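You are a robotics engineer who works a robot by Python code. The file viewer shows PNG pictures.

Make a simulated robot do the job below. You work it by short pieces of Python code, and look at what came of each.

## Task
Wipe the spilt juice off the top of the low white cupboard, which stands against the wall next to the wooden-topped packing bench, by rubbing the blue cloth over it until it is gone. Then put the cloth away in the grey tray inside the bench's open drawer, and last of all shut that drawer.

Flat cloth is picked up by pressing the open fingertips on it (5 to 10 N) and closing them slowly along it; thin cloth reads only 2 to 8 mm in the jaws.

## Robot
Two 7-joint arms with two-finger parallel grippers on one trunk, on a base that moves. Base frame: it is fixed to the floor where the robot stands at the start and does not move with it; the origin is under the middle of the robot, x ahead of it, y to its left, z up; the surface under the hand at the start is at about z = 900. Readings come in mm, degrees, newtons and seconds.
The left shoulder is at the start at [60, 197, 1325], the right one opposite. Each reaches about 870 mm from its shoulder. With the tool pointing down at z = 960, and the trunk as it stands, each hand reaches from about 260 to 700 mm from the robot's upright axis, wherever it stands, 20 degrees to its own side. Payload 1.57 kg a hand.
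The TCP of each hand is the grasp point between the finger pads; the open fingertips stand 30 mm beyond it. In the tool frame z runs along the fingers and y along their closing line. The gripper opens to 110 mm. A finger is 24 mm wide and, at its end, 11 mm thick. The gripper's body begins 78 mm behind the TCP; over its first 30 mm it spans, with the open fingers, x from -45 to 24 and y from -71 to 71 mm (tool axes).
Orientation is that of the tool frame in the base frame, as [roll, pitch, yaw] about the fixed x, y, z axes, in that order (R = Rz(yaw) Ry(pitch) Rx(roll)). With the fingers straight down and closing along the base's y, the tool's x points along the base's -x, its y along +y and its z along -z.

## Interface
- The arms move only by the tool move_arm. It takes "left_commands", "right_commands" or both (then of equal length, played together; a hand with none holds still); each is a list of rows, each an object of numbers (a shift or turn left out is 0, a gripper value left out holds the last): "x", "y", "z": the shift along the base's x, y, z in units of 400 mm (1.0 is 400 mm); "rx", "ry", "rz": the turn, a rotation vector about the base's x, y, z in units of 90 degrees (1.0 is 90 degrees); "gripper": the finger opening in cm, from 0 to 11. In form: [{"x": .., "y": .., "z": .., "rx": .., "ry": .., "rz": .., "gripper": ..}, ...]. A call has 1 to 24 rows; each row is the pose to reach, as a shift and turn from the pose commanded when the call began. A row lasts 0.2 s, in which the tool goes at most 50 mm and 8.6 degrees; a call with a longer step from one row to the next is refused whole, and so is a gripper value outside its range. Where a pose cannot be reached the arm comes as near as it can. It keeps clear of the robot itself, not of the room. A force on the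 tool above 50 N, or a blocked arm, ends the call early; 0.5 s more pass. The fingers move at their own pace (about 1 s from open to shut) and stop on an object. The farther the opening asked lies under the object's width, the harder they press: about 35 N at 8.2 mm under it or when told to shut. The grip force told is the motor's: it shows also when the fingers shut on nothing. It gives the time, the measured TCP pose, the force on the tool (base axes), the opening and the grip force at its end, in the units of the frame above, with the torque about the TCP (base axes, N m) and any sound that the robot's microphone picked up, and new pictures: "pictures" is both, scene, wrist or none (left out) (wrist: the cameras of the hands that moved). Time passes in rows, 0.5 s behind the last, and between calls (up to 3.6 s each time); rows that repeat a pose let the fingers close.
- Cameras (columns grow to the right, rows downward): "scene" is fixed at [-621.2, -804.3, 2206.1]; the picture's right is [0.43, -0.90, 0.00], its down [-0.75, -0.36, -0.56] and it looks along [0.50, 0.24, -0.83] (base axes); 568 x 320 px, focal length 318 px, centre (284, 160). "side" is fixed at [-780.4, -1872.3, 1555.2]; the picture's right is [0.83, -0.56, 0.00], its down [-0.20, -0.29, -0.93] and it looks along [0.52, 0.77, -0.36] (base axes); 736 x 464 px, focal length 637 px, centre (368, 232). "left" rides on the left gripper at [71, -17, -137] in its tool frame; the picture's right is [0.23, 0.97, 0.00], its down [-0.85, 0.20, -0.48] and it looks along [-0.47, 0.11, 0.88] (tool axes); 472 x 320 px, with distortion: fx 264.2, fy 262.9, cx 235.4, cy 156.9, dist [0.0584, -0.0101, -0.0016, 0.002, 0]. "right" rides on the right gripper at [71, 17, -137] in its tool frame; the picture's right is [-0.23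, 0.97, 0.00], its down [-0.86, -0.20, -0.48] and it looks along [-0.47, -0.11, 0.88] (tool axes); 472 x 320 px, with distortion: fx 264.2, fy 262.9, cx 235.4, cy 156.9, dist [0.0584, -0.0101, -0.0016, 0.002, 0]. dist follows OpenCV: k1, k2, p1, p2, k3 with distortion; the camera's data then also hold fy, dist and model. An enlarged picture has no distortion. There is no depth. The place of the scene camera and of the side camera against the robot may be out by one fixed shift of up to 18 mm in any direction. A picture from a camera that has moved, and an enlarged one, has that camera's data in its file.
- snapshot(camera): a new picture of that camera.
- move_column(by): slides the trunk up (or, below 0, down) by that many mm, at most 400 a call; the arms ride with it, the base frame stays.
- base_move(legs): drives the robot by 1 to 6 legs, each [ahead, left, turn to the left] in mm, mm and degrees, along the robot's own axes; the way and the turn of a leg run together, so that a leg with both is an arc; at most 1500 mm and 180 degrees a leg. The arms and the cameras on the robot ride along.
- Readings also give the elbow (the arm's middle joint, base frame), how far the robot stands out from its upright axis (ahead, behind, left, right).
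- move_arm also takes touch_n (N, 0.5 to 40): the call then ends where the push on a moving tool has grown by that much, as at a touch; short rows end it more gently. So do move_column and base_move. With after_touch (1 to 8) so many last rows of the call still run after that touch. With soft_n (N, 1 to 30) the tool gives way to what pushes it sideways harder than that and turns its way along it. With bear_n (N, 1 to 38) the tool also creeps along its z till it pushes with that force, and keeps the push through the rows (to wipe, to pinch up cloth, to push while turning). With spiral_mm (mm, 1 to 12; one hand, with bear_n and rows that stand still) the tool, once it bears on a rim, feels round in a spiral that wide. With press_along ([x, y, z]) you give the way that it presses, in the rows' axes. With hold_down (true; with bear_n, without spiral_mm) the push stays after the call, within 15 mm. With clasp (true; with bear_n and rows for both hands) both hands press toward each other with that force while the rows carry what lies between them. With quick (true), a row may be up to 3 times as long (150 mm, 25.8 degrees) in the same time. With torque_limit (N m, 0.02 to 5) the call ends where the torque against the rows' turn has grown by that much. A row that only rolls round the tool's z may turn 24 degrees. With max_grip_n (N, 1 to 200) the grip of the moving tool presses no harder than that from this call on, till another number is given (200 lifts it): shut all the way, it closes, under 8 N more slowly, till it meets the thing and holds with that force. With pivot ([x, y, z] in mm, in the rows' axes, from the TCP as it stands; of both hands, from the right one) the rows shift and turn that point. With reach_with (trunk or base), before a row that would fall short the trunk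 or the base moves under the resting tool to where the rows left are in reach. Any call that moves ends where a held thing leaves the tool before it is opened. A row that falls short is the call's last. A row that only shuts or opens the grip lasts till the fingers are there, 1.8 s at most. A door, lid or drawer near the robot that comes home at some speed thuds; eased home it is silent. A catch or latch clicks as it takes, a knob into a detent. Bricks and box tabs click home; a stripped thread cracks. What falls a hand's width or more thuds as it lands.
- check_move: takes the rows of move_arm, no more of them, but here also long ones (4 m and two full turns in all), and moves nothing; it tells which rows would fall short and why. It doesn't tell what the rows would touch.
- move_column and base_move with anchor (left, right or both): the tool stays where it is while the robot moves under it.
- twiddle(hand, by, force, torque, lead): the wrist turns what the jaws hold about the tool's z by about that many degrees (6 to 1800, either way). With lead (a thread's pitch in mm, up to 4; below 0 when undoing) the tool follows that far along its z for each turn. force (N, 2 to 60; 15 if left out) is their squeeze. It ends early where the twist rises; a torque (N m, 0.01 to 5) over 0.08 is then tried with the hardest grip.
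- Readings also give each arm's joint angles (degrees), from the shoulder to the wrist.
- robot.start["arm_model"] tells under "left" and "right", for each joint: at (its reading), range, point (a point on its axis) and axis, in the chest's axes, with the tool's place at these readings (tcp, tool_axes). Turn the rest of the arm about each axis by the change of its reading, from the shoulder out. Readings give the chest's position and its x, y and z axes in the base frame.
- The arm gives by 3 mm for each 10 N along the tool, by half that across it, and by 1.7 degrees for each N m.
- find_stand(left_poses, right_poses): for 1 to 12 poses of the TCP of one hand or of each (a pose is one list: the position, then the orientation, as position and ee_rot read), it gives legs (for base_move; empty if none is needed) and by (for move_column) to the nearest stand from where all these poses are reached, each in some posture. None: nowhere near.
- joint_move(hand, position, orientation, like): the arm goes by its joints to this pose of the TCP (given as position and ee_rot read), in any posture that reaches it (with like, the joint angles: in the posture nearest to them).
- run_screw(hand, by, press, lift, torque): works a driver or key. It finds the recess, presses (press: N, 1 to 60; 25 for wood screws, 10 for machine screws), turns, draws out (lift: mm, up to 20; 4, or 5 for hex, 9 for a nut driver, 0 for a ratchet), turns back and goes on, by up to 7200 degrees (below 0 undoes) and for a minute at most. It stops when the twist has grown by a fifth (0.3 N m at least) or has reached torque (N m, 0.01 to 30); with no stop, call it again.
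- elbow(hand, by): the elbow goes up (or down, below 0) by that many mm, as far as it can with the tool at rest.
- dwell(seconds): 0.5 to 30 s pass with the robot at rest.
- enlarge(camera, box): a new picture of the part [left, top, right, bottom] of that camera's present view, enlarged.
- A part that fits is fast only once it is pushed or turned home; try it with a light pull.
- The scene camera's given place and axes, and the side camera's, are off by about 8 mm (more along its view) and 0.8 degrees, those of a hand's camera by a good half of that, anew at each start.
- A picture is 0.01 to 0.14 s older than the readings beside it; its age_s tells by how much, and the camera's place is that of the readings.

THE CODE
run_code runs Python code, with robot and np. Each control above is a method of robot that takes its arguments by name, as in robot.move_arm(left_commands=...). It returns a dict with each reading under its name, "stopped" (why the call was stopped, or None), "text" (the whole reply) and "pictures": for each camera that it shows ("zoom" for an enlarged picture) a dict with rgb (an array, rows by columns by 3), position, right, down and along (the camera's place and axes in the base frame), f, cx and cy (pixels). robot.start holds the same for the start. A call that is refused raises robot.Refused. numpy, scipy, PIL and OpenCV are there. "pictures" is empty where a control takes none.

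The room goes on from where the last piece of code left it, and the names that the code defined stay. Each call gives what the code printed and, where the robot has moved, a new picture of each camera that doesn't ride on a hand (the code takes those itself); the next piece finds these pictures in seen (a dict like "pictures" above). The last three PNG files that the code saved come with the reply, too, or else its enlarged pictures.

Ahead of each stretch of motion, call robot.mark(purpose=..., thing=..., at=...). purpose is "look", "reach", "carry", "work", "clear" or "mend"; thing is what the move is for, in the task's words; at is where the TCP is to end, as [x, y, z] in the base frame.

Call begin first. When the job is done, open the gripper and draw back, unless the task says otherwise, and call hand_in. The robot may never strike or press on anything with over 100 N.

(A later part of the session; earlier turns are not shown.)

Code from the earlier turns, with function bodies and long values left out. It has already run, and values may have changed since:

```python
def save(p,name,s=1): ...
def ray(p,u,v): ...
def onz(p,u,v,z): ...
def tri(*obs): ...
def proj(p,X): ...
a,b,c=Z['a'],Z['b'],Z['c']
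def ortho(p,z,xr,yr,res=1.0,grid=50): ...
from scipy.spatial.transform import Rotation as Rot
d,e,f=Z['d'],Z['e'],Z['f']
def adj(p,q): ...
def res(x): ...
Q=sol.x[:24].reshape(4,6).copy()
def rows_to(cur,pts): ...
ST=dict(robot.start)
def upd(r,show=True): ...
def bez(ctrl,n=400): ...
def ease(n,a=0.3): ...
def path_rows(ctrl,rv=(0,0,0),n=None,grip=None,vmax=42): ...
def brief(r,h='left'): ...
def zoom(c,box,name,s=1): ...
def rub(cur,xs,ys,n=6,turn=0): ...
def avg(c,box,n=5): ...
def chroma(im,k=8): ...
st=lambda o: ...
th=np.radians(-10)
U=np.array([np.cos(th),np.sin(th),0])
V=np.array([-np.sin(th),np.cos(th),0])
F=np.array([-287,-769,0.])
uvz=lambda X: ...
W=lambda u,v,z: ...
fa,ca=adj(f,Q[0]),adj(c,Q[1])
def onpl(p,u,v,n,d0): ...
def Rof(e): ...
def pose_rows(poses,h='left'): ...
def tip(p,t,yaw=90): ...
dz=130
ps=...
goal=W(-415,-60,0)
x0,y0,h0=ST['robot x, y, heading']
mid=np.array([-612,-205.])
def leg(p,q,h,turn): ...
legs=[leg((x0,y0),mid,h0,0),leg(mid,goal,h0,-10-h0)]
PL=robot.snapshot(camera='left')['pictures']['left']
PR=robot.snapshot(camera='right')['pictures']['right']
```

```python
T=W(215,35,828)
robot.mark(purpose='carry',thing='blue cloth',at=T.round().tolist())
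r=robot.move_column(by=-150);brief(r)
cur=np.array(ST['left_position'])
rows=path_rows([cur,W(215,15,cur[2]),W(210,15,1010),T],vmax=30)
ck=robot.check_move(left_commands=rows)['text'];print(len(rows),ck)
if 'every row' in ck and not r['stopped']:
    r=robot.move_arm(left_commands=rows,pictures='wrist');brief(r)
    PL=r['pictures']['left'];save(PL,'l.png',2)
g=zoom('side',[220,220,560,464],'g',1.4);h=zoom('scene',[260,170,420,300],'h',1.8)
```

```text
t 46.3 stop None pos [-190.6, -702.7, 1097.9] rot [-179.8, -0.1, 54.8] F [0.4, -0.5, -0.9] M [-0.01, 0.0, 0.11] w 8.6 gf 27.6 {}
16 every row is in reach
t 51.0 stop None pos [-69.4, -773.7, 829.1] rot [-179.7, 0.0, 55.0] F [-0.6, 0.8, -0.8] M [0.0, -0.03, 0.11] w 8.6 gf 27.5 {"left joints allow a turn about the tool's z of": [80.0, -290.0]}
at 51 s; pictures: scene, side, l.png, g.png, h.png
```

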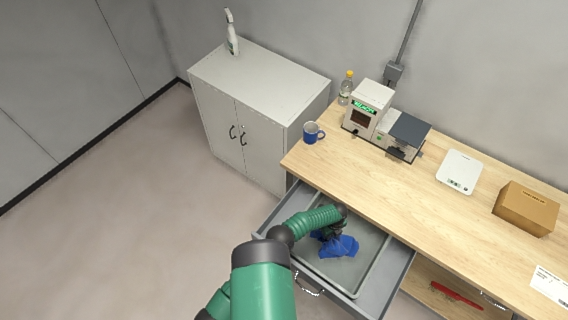

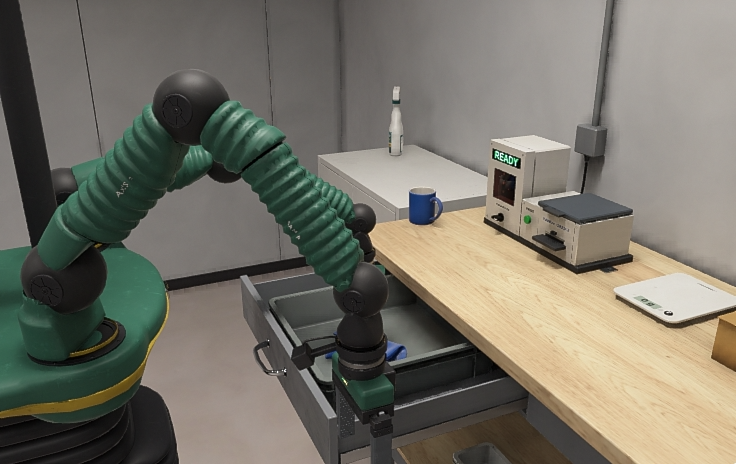

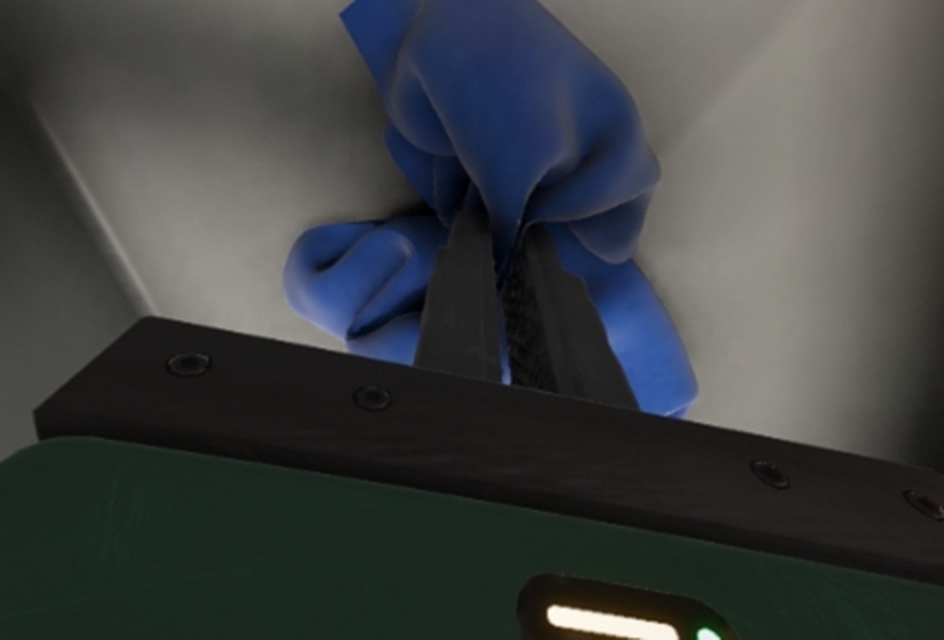

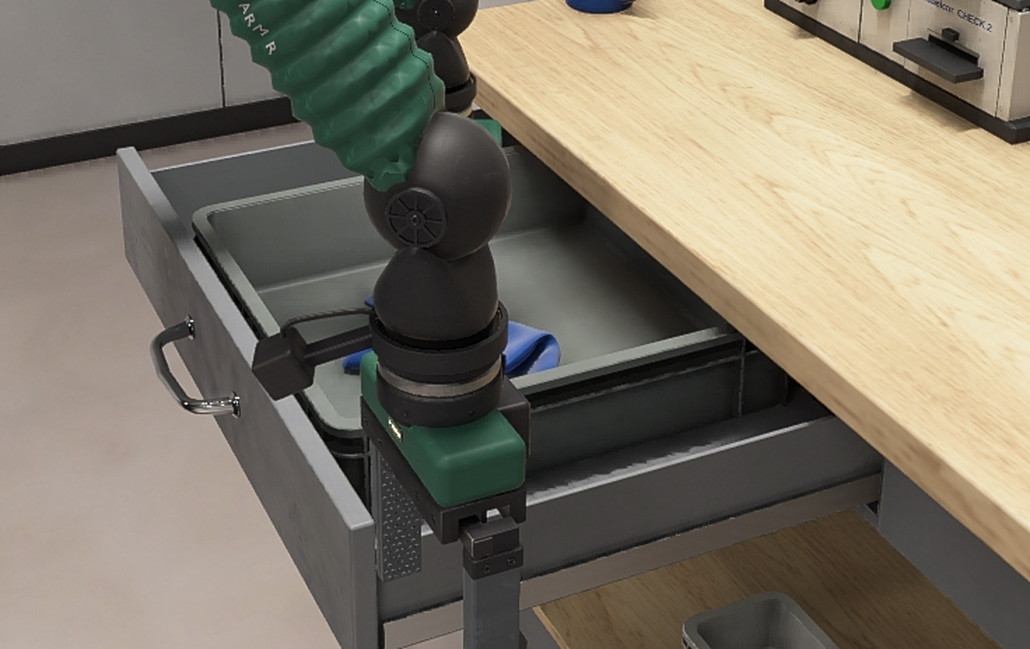

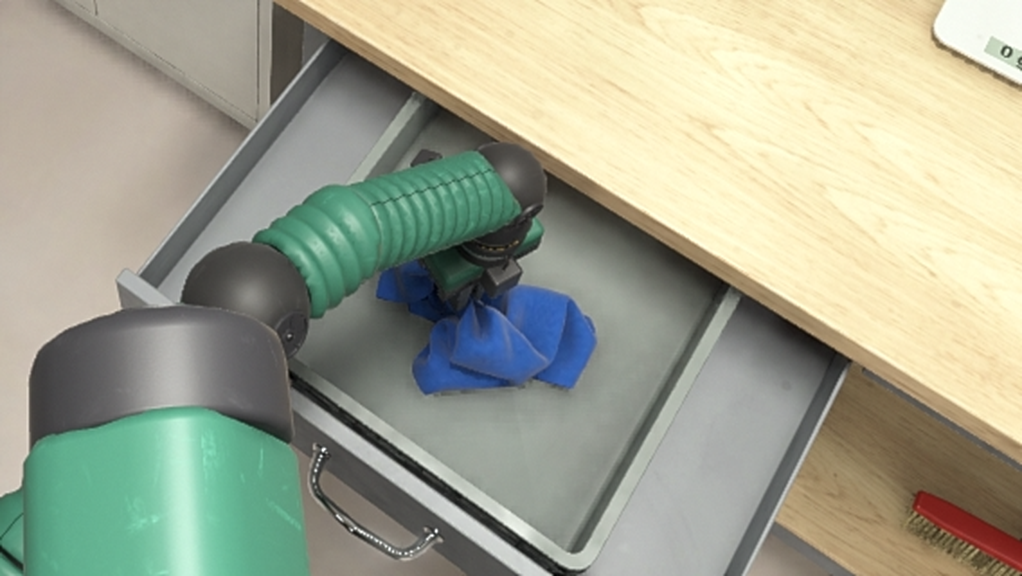

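```python
cur=np.array(ST['left_position'])
T=W(150,55,930)
rows=[dict(gripper=3.0),dict(gripper=5.0)]+path_rows([cur,cur+[0,0,85],T],vmax=30)
robot.mark(purpose='clear',thing='blue cloth',at=T.round().tolist())
r=robot.move_arm(left_commands=rows,pictures='wrist');brief(r)
PL=r['pictures']['left'];save(PL,'l.png',2)
g=zoom('side',[220,220,560,464],'g',1.4);h=zoom('scene',[260,170,420,300],'h',1.8)
def tipd(u,v,z,t):
    Rm=Rot.from_rotvec(-np.radians(t)*V)*Rof([180,0,80]);return (W(u,v,z)-Rm.apply([0,0,30]),Rm)
for t0 in (15,22,30):
    ps=[tipd(-30,110,900,t0*.8),tipd(-35,115,800,t0)]+[tipd(-20+450*k/8,115,798,t0+(58-t0)*min(1,k/6.5)) for k in range(9)]
    print(t0,robot.check_move(left_commands=pose_rows(ps))['text'])
```

```text
t 53.5 stop None pos [-129.1, -738.8, 927.7] rot [-179.6, -0.2, 54.6] F [0.9, -0.1, 0.5] M [0.01, 0.0, -0.01] w 50.5 gf 0.1 {"left joints allow a turn about the tool's z of": [100.0, -270.0]}
15 every row is in reach
22 every row is in reach
30 left hand would fall short: row 1, 2, 3 (row 1: joint 4 at its end (1 is at the shoulder); short by 18.0 mm and 3.0 degrees; another posture of the arm reaches the last pose; with reach_with the robot looks for a place from which the rows are in reach)
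at 54 s; pictures: scene, side, l.png, g.png, h.png
```

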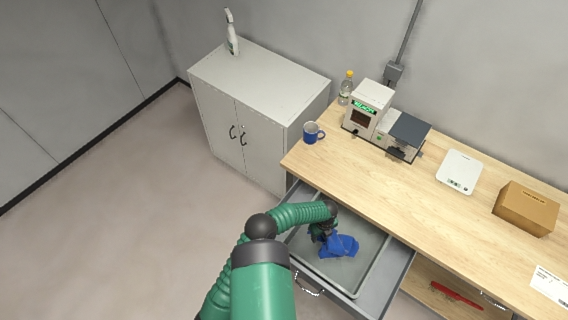

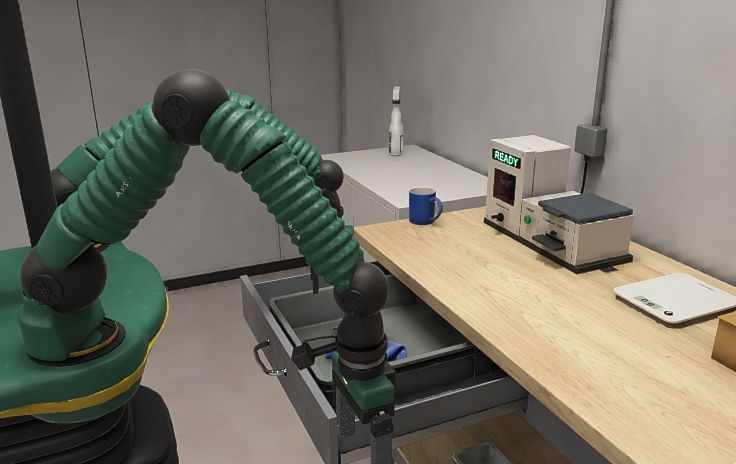

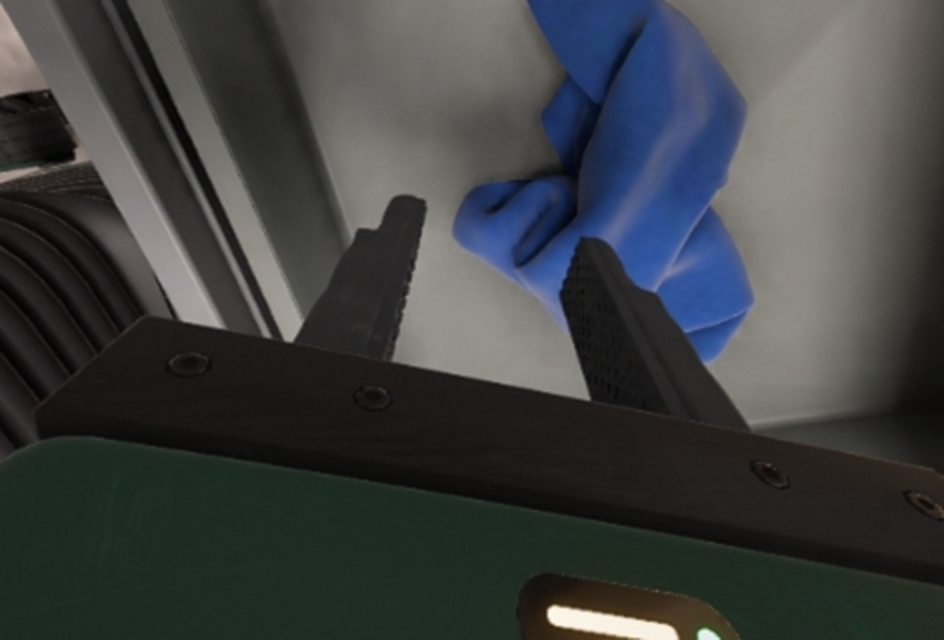

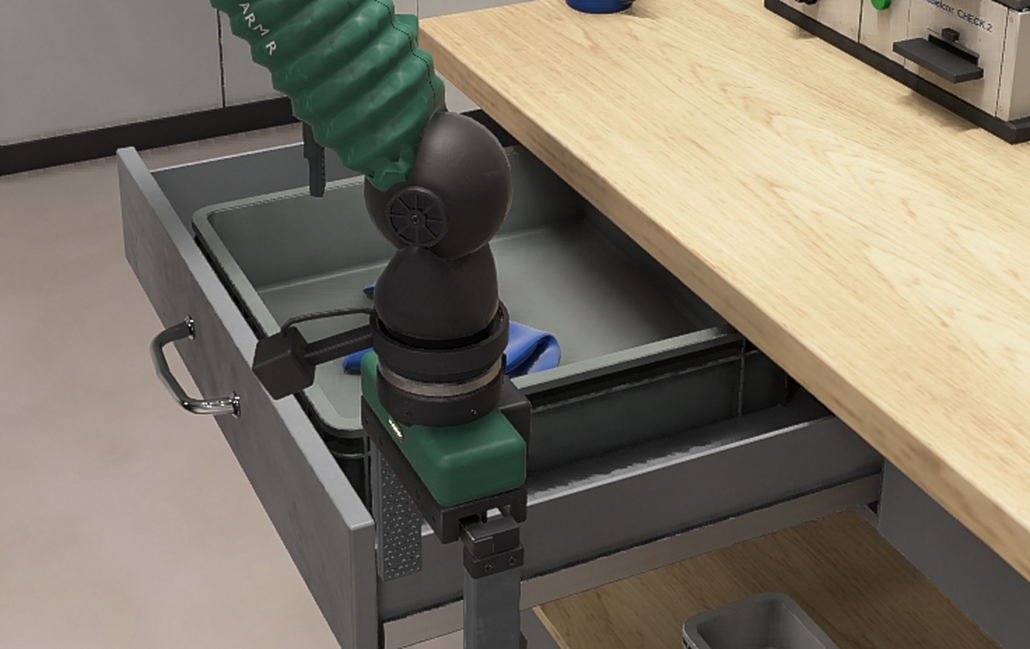

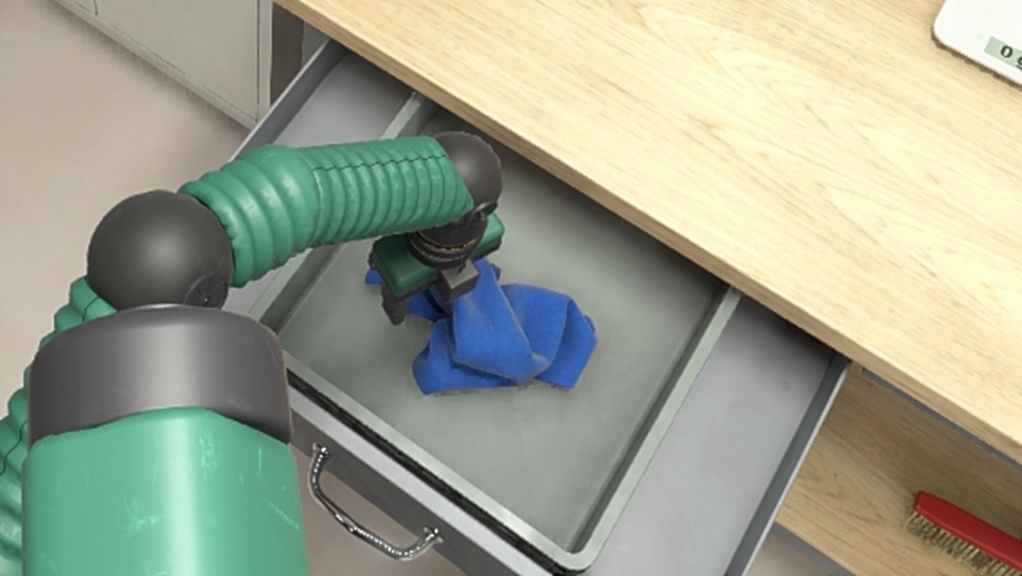

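```python
print('front top edge',uvz(onz(PL,30/2,0,862)),uvz(onz(PL,178/2,312/2,862)))
def tip_now():
    R0=Rof(ST['left_ee_rot']);return np.array(ST['left_position'])+R0.apply([0,0,30]),R0
p0,R0=tip_now()
pe,Re=tipd(-32,115,800,16)
cur=np.array(ST['left_position'])
rows=path_rows([cur,W(-12,100,942),W(-85,115,958),pe],rv=np.degrees((Re*R0.inv()).as_rotvec()),vmax=32)
for i,rw in enumerate(rows): rw['gripper']=max(0,5-1.25*(i+1))
for rw in rows:
    Rm=Rot.from_rotvec(np.radians(90*np.array([rw['rx'],rw['ry'],rw['rz']])))*R0
    print(uvz(cur+400*np.array([rw['x'],rw['y'],rw['z']])+Rm.apply([0,0,30])),end=' ')
ck=robot.check_move(left_commands=rows)['text'];print(len(rows),ck)
if 'every row' in ck and uvz(onz(PL,178/2,312/2,862))[0]>-8:
    robot.mark(purpose='reach',thing='drawer',at=pe.round().tolist())
    r=robot.move_arm(left_commands=rows,pictures='wrist');brief(r)
    PL=r['pictures']['left'];save(PL,'l.png',2)
    g=zoom('side',[150,200,520,464],'g',1.4)
    print(uvz(tip_now()[0]),r['left_joint angles'])
```

```text
front top edge [ 29. 163. 862.] [ 20.  49. 862.]
[144.  59. 898.] [126.  64. 900.] [ 99.  71. 903.] [ 69.  79. 905.] [ 39.  86. 907.] [ 10.  94. 907.] [-20. 102. 902.] [-42. 110. 883.] [-46. 113. 852.] [-40. 115. 825.] [-34. 115. 806.] [-32. 115. 800.] 12 every row is in reach
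t 56.4 stop None pos [-307.9, -648.6, 831.4] rot [164.0, 0.3, 80.1] F [0.1, 0.7, 0.4] M [0.0, -0.01, -0.01] w 0.0 gf 25.9 {"left joints allow a turn about the tool's z of": [30.0, -360.0]}
[-33. 115. 803.] [-20.0, 44.9, -16.0, 141.2, -22.8, -22.8, -57.2]
at 56 s; pictures: scene, side, l.png, g.png
```

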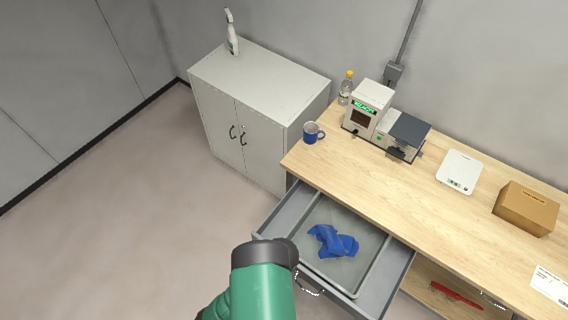

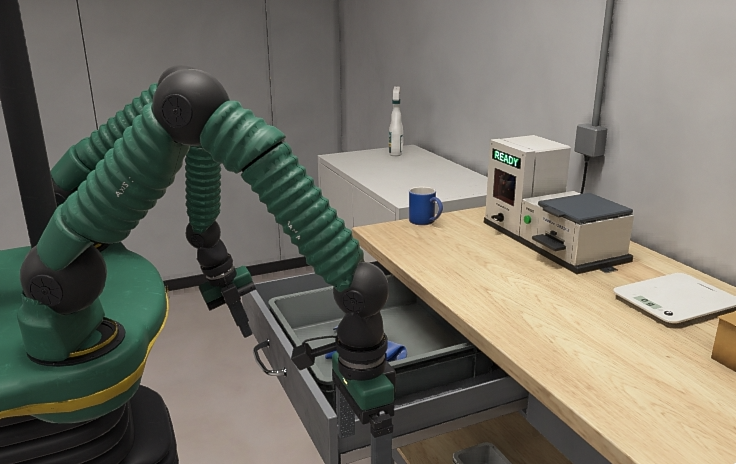

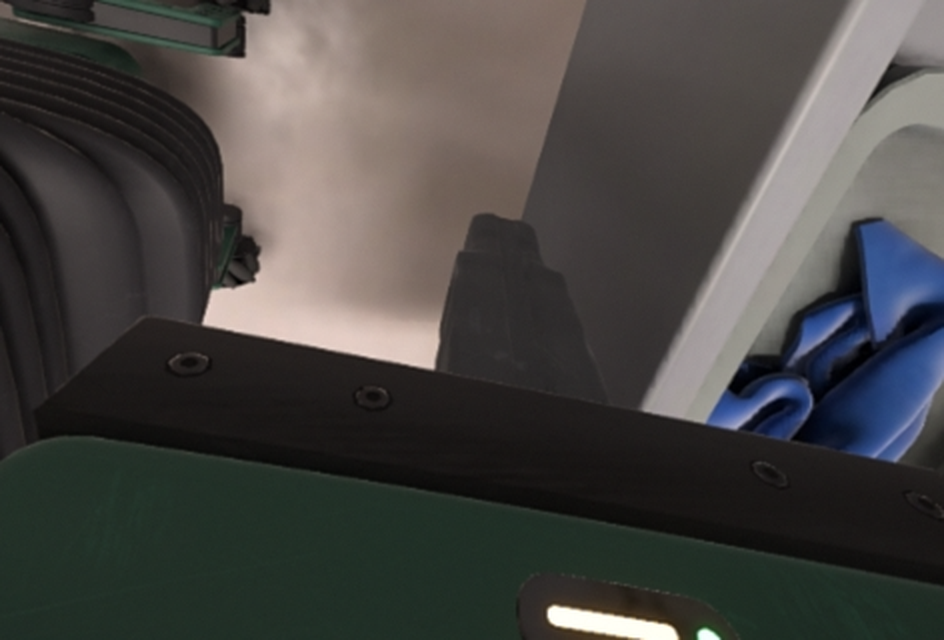

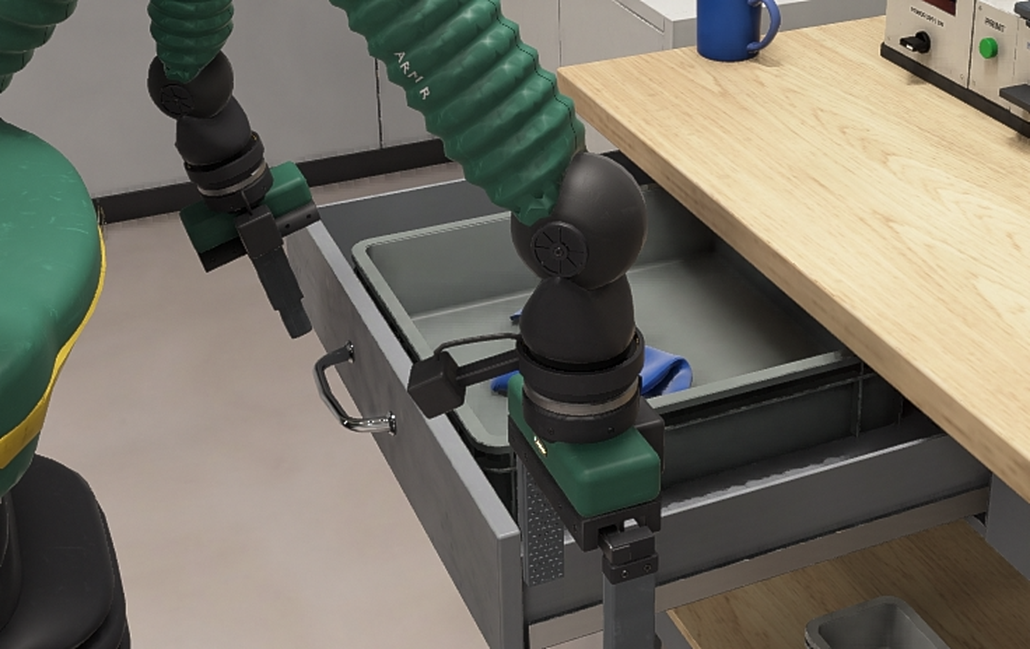

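```python
print('front top edge',uvz(onz(PL,853/2,0,862)),uvz(onz(PL,641/2,407/2,862)),'bottom',uvz(onz(PL,585/2,0,735)),uvz(onz(PL,524/2,215/2,735)))
steps=np.array([5,8,9,9,9,10,13,17,21,23,23,23,23,23,23,23,23,22,20,17,13,9,6.]);us=-33+np.cumsum(steps)
ps=[tipd(u,115,803-5*min(1,(u+33)/40),16+42*np.clip((u+33)/340,0,1)) for u in us]
rows=pose_rows(ps)
ck=robot.check_move(left_commands=rows)['text'];print(us[-1],ck)
if 'every row' in ck:
    robot.mark(purpose='work',thing='drawer',at=tipd(400,115,798,58)[0].round().tolist())
    r=robot.move_arm(left_commands=rows,pictures='wrist');brief(r)
    PL=r['pictures']['left'];save(PL,'l.png',2)
    g=zoom('side',[300,200,736,464],'g',1.4);h=zoom('scene',[260,150,540,320],'h',1.8)
    print(uvz(tip_now()[0]),r['left_joint angles'])
```

```text
front top edge [  6. 204. 862.] [  5. 103. 862.] bottom [ 13. 202. 735.] [ 15. 113. 735.]
339.0 every row is in reach
t 61.4 stop None pos [41.6, -711.3, 813.1] rot [122.0, -0.2, 80.1] F [-2.1, 0.9, 0.6] M [-0.01, -0.03, 0.0] w 0.0 gf 25.2 {"left joints allow a turn about the tool's z of": [20.0, -290.0]}
[339. 114. 797.] [-19.9, 80.4, -25.2, 80.1, -0.9, -34.3, -60.4]
at 61 s; pictures: scene, side, l.png, g.png, h.png
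```

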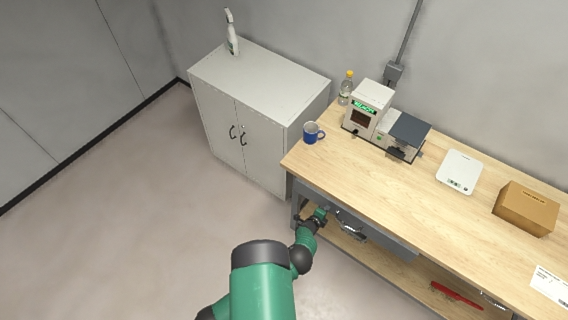

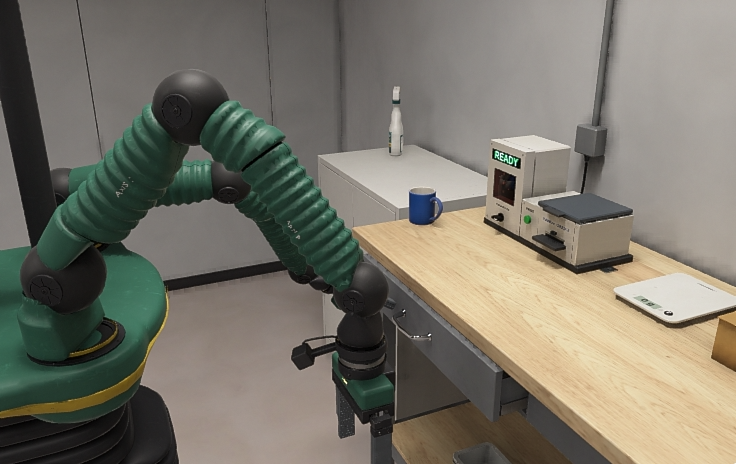

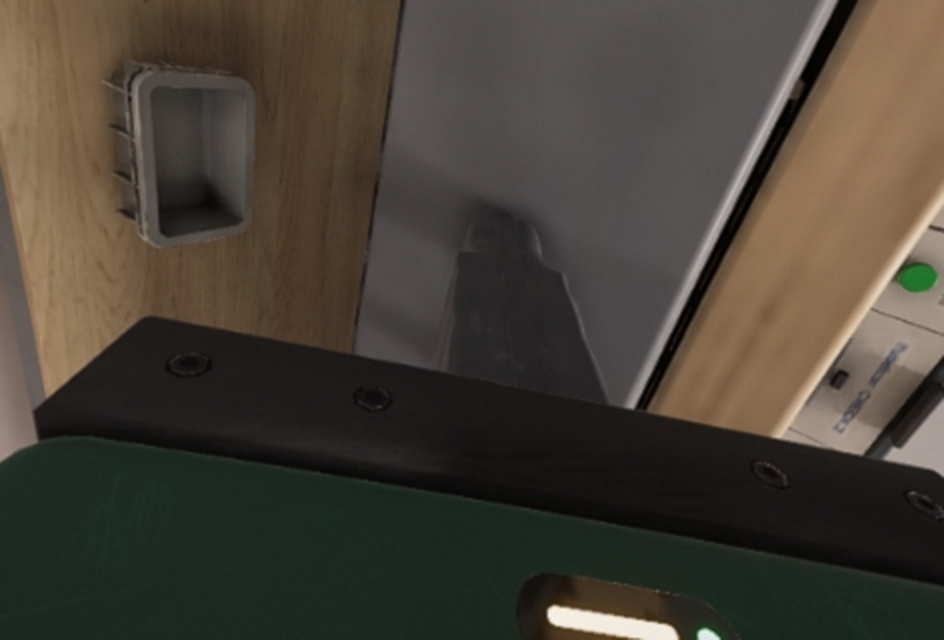

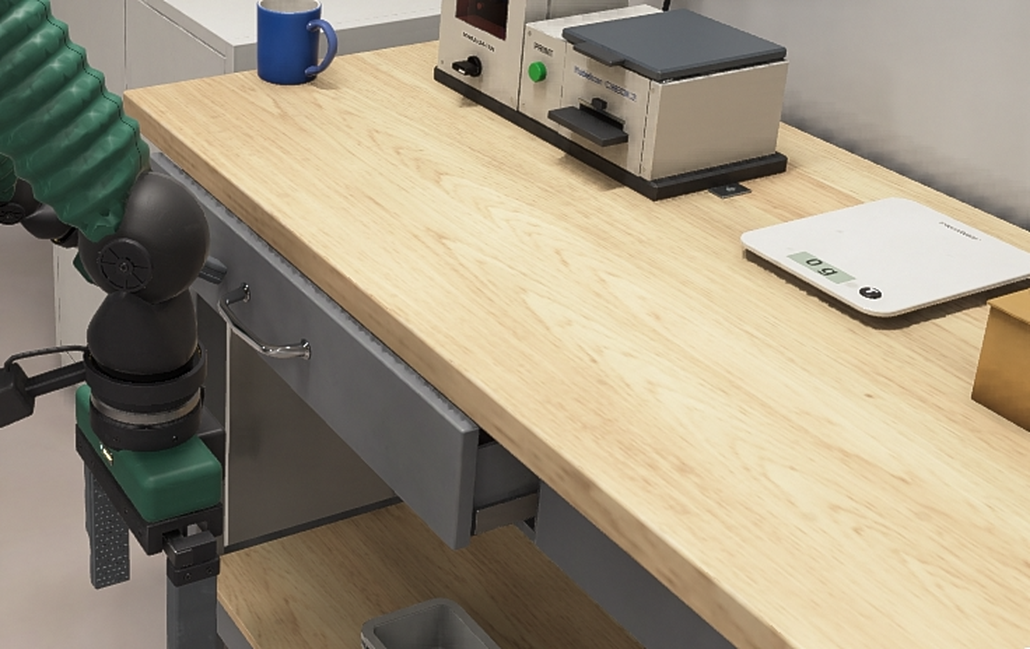

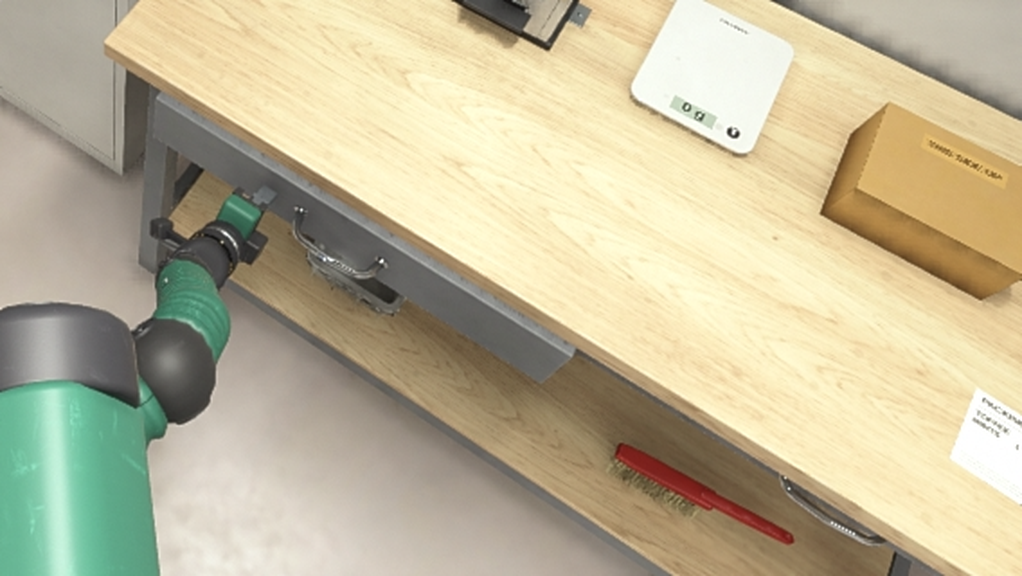

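```python
ga=adj(g,Q[1]);print(uvz(onz(ga,455/1.4,548/1.4,742)),uvz(onz(ga,535/1.4,545/1.4,742)))
us=339+5*np.arange(1,18)
rows=pose_rows([tipd(u,114,797,58+8*min(1,(u-339)/55)) for u in us])
ck=robot.check_move(left_commands=rows)['text'];print(us[-1],ck)
if 'every row' in ck:
    robot.mark(purpose='work',thing='drawer',at=tipd(400,114,797,66)[0].round().tolist())
    r=upd(robot.move_arm(left_commands=rows,touch_n=12,pictures='wrist'))
    PL=r['pictures']['left'];save(PL,'l.png',2)
    g=zoom('side',[400,300,660,464],'g',1.4);h=zoom('scene',[260,150,540,320],'h',1.8)
    print(uvz(tip_now()[0]))
```

```text
[ 348. -317.  742.] [ 412. -342.  742.]
424 every row is in reach
time: 65.2
left_position: [108.2, -722.4, 809.2]
left_ee_rot: [113.7, 0.3, 80.0]
left_ft_force: [-4.0, 0.7, 0.1]
left_moment: [-0.01, 0.02, -0.02]
left_width: 0.0
left_gripper_force: 25.9
left_joint angles: [-15.8, 93.2, -27.8, 55.2, 6.7, -29.7, -63.1]
left_elbow: [-333.7, -695.7, 1127.9]
right_position: [-381.9, -1255.4, 940.1]
right_ee_rot: [180.0, 0.0, 169.9]
right_ft_force: [-0.3, 0.7, 0.3]
right_moment: [0.01, -0.04, 0.0]
right_width: 109.8
right_gripper_force: 0.0
right_joint angles: [26.7, 35.0, -8.3, 108.2, 7.9, 37.3, -39.8]
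right_elbow: [-526.5, -1091.3, 1408.3]
left joints allow a turn about the tool's z of: [50.0, -250.0]
trunk travel left (down, up): [-670.0, 320.0]
robot x, y, heading: [-711.4, -759.2, -10.2]
stands out: [832.0, 321.0, 299.0, 501.0]
chest position: [-712.2, -760.9, 1174.8]
chest axes: [[0.9841, -0.1775, -0.0007], [0.1775, 0.9841, 0.0014], [0.0004, -0.0015, 1.0]]
heard: click
stopped in row 16 (left hand): the force on the tool changed by as much as was asked; the commanded pose now lies on the row's line, as far along as the tool got
[409. 114. 797.]
at 65 s; pictures: scene, side, l.png, g.png, h.png
```

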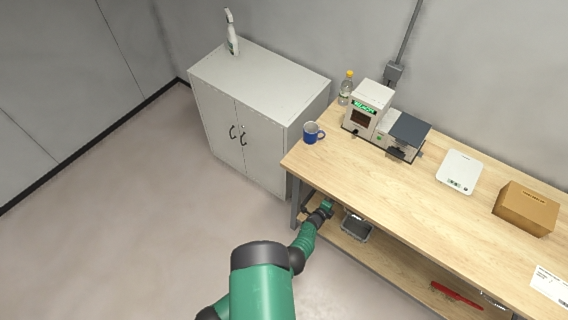

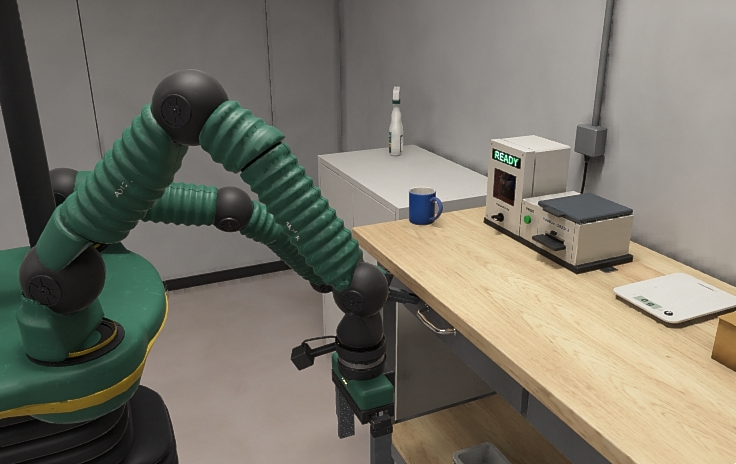

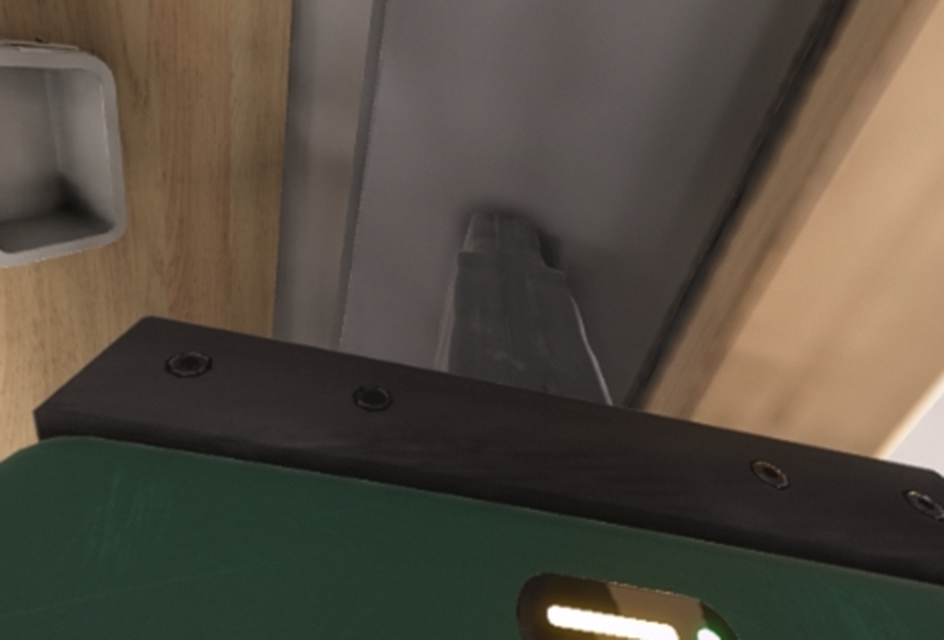

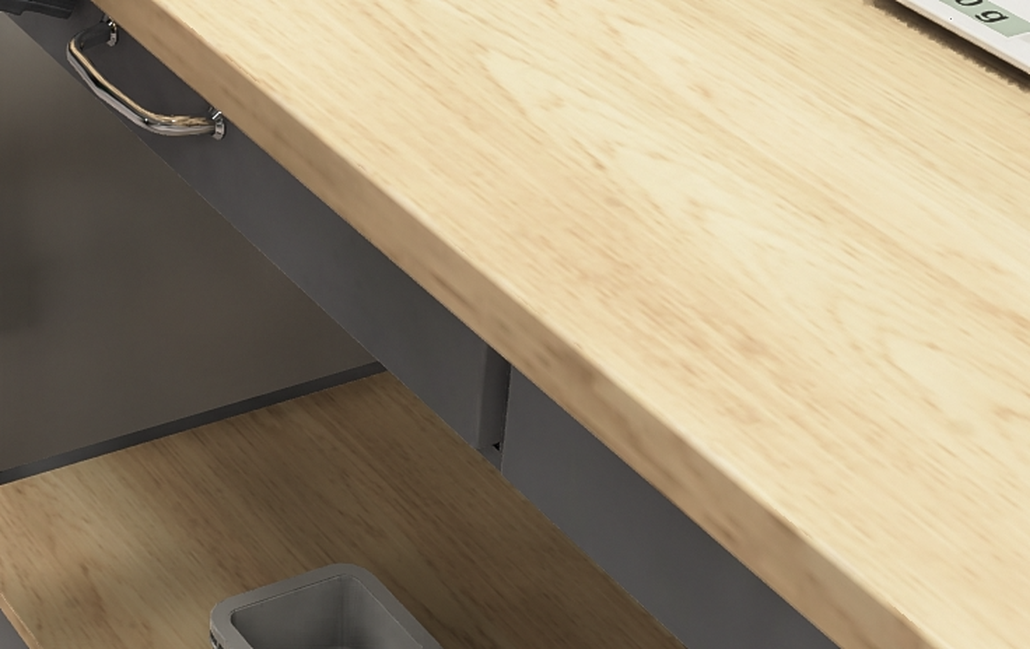

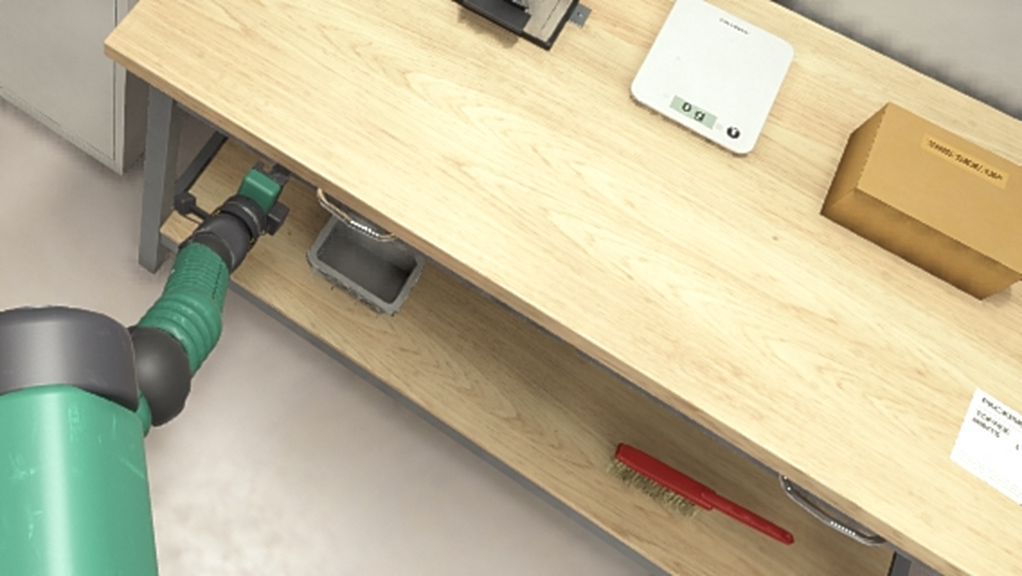

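```python
cur=np.array(ST['left_position']);p0,R0=tip_now()
pe,Re=tipd(210,118,830,45)
rows=path_rows([cur,cur-U*110,pe],rv=np.degrees((Re*R0.inv()).as_rotvec()),vmax=32)
for rw in rows:
    dd=400*np.hypot(rw['x'],rw['y'])
    if dd>85: rw['gripper']=11
ck=robot.check_move(left_commands=rows)['text'];print(len(rows),ck)
robot.mark(purpose='clear',thing='drawer',at=pe.round().tolist())
r=robot.move_arm(left_commands=rows,pictures='wrist');brief(r)
save(r['pictures']['left'],'l.png',2)
g=zoom('side',[400,300,660,464],'g',1.4);h=zoom('scene',[170,0,440,170],'h',1.8)
```

```text
8 every row is in reach
t 67.4 stop None pos [-79.7, -686.4, 850.7] rot [134.9, -0.3, 79.7] F [0.9, 0.5, 0.1] M [0.02, 0.02, 0.01] w 110.0 gf 0.0 {"left joints allow a turn about the tool's z of": [10.0, -360.0]}
at 67 s; pictures: scene, side, l.png, g.png, h.png
```

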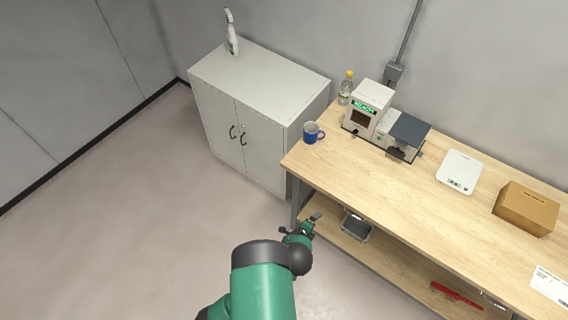

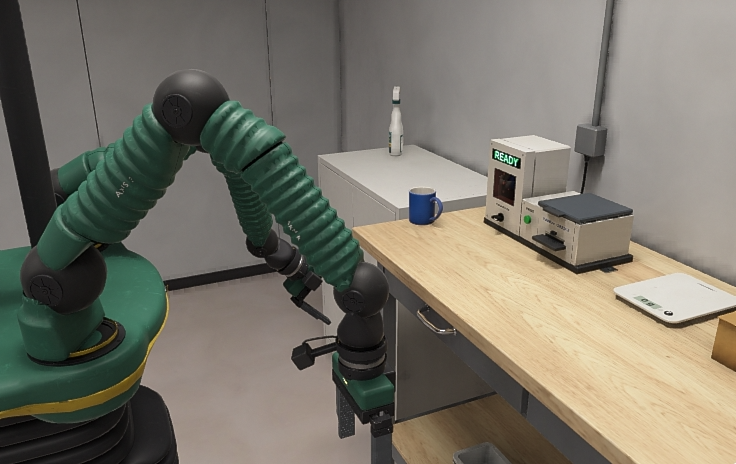

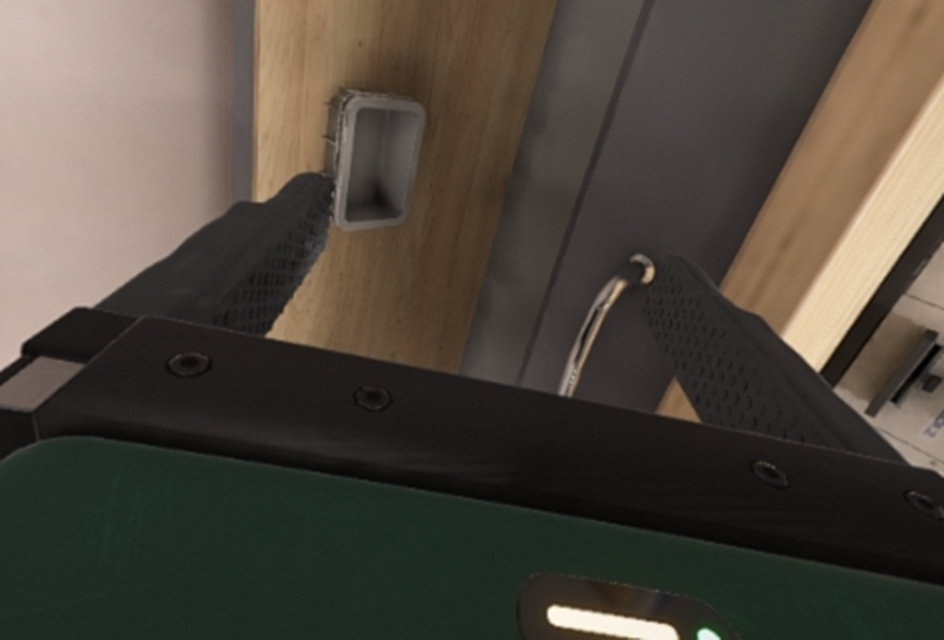

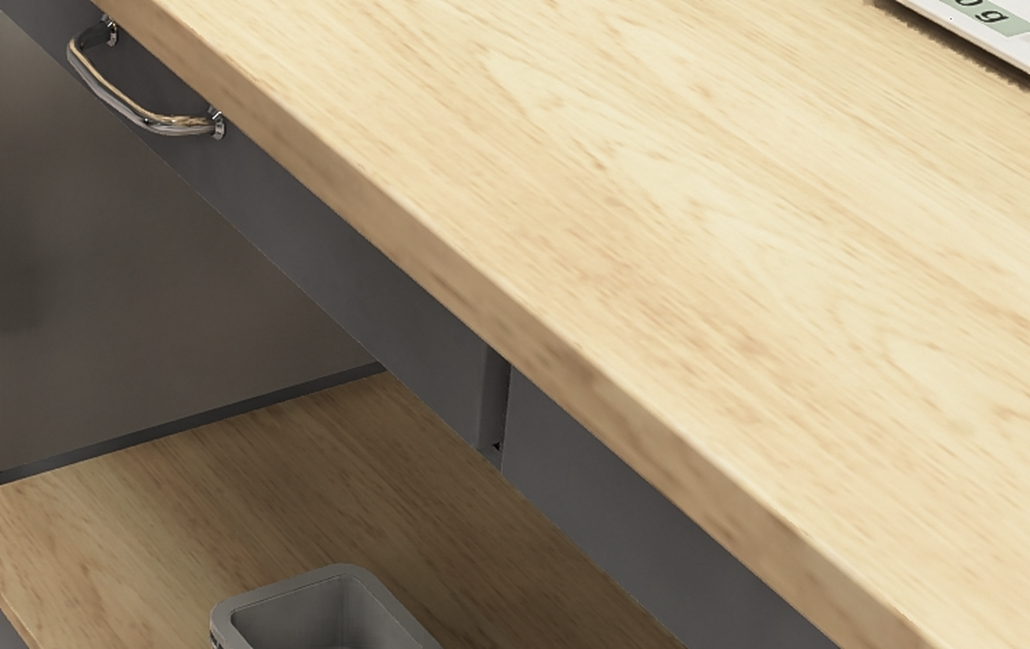

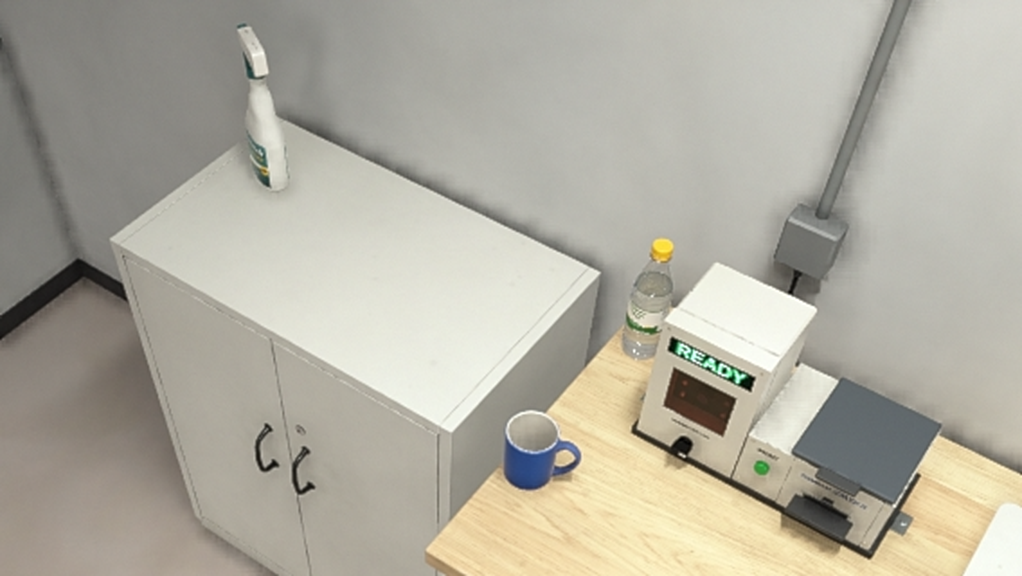

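Request:
hand_in()

```text
Handed in.
```

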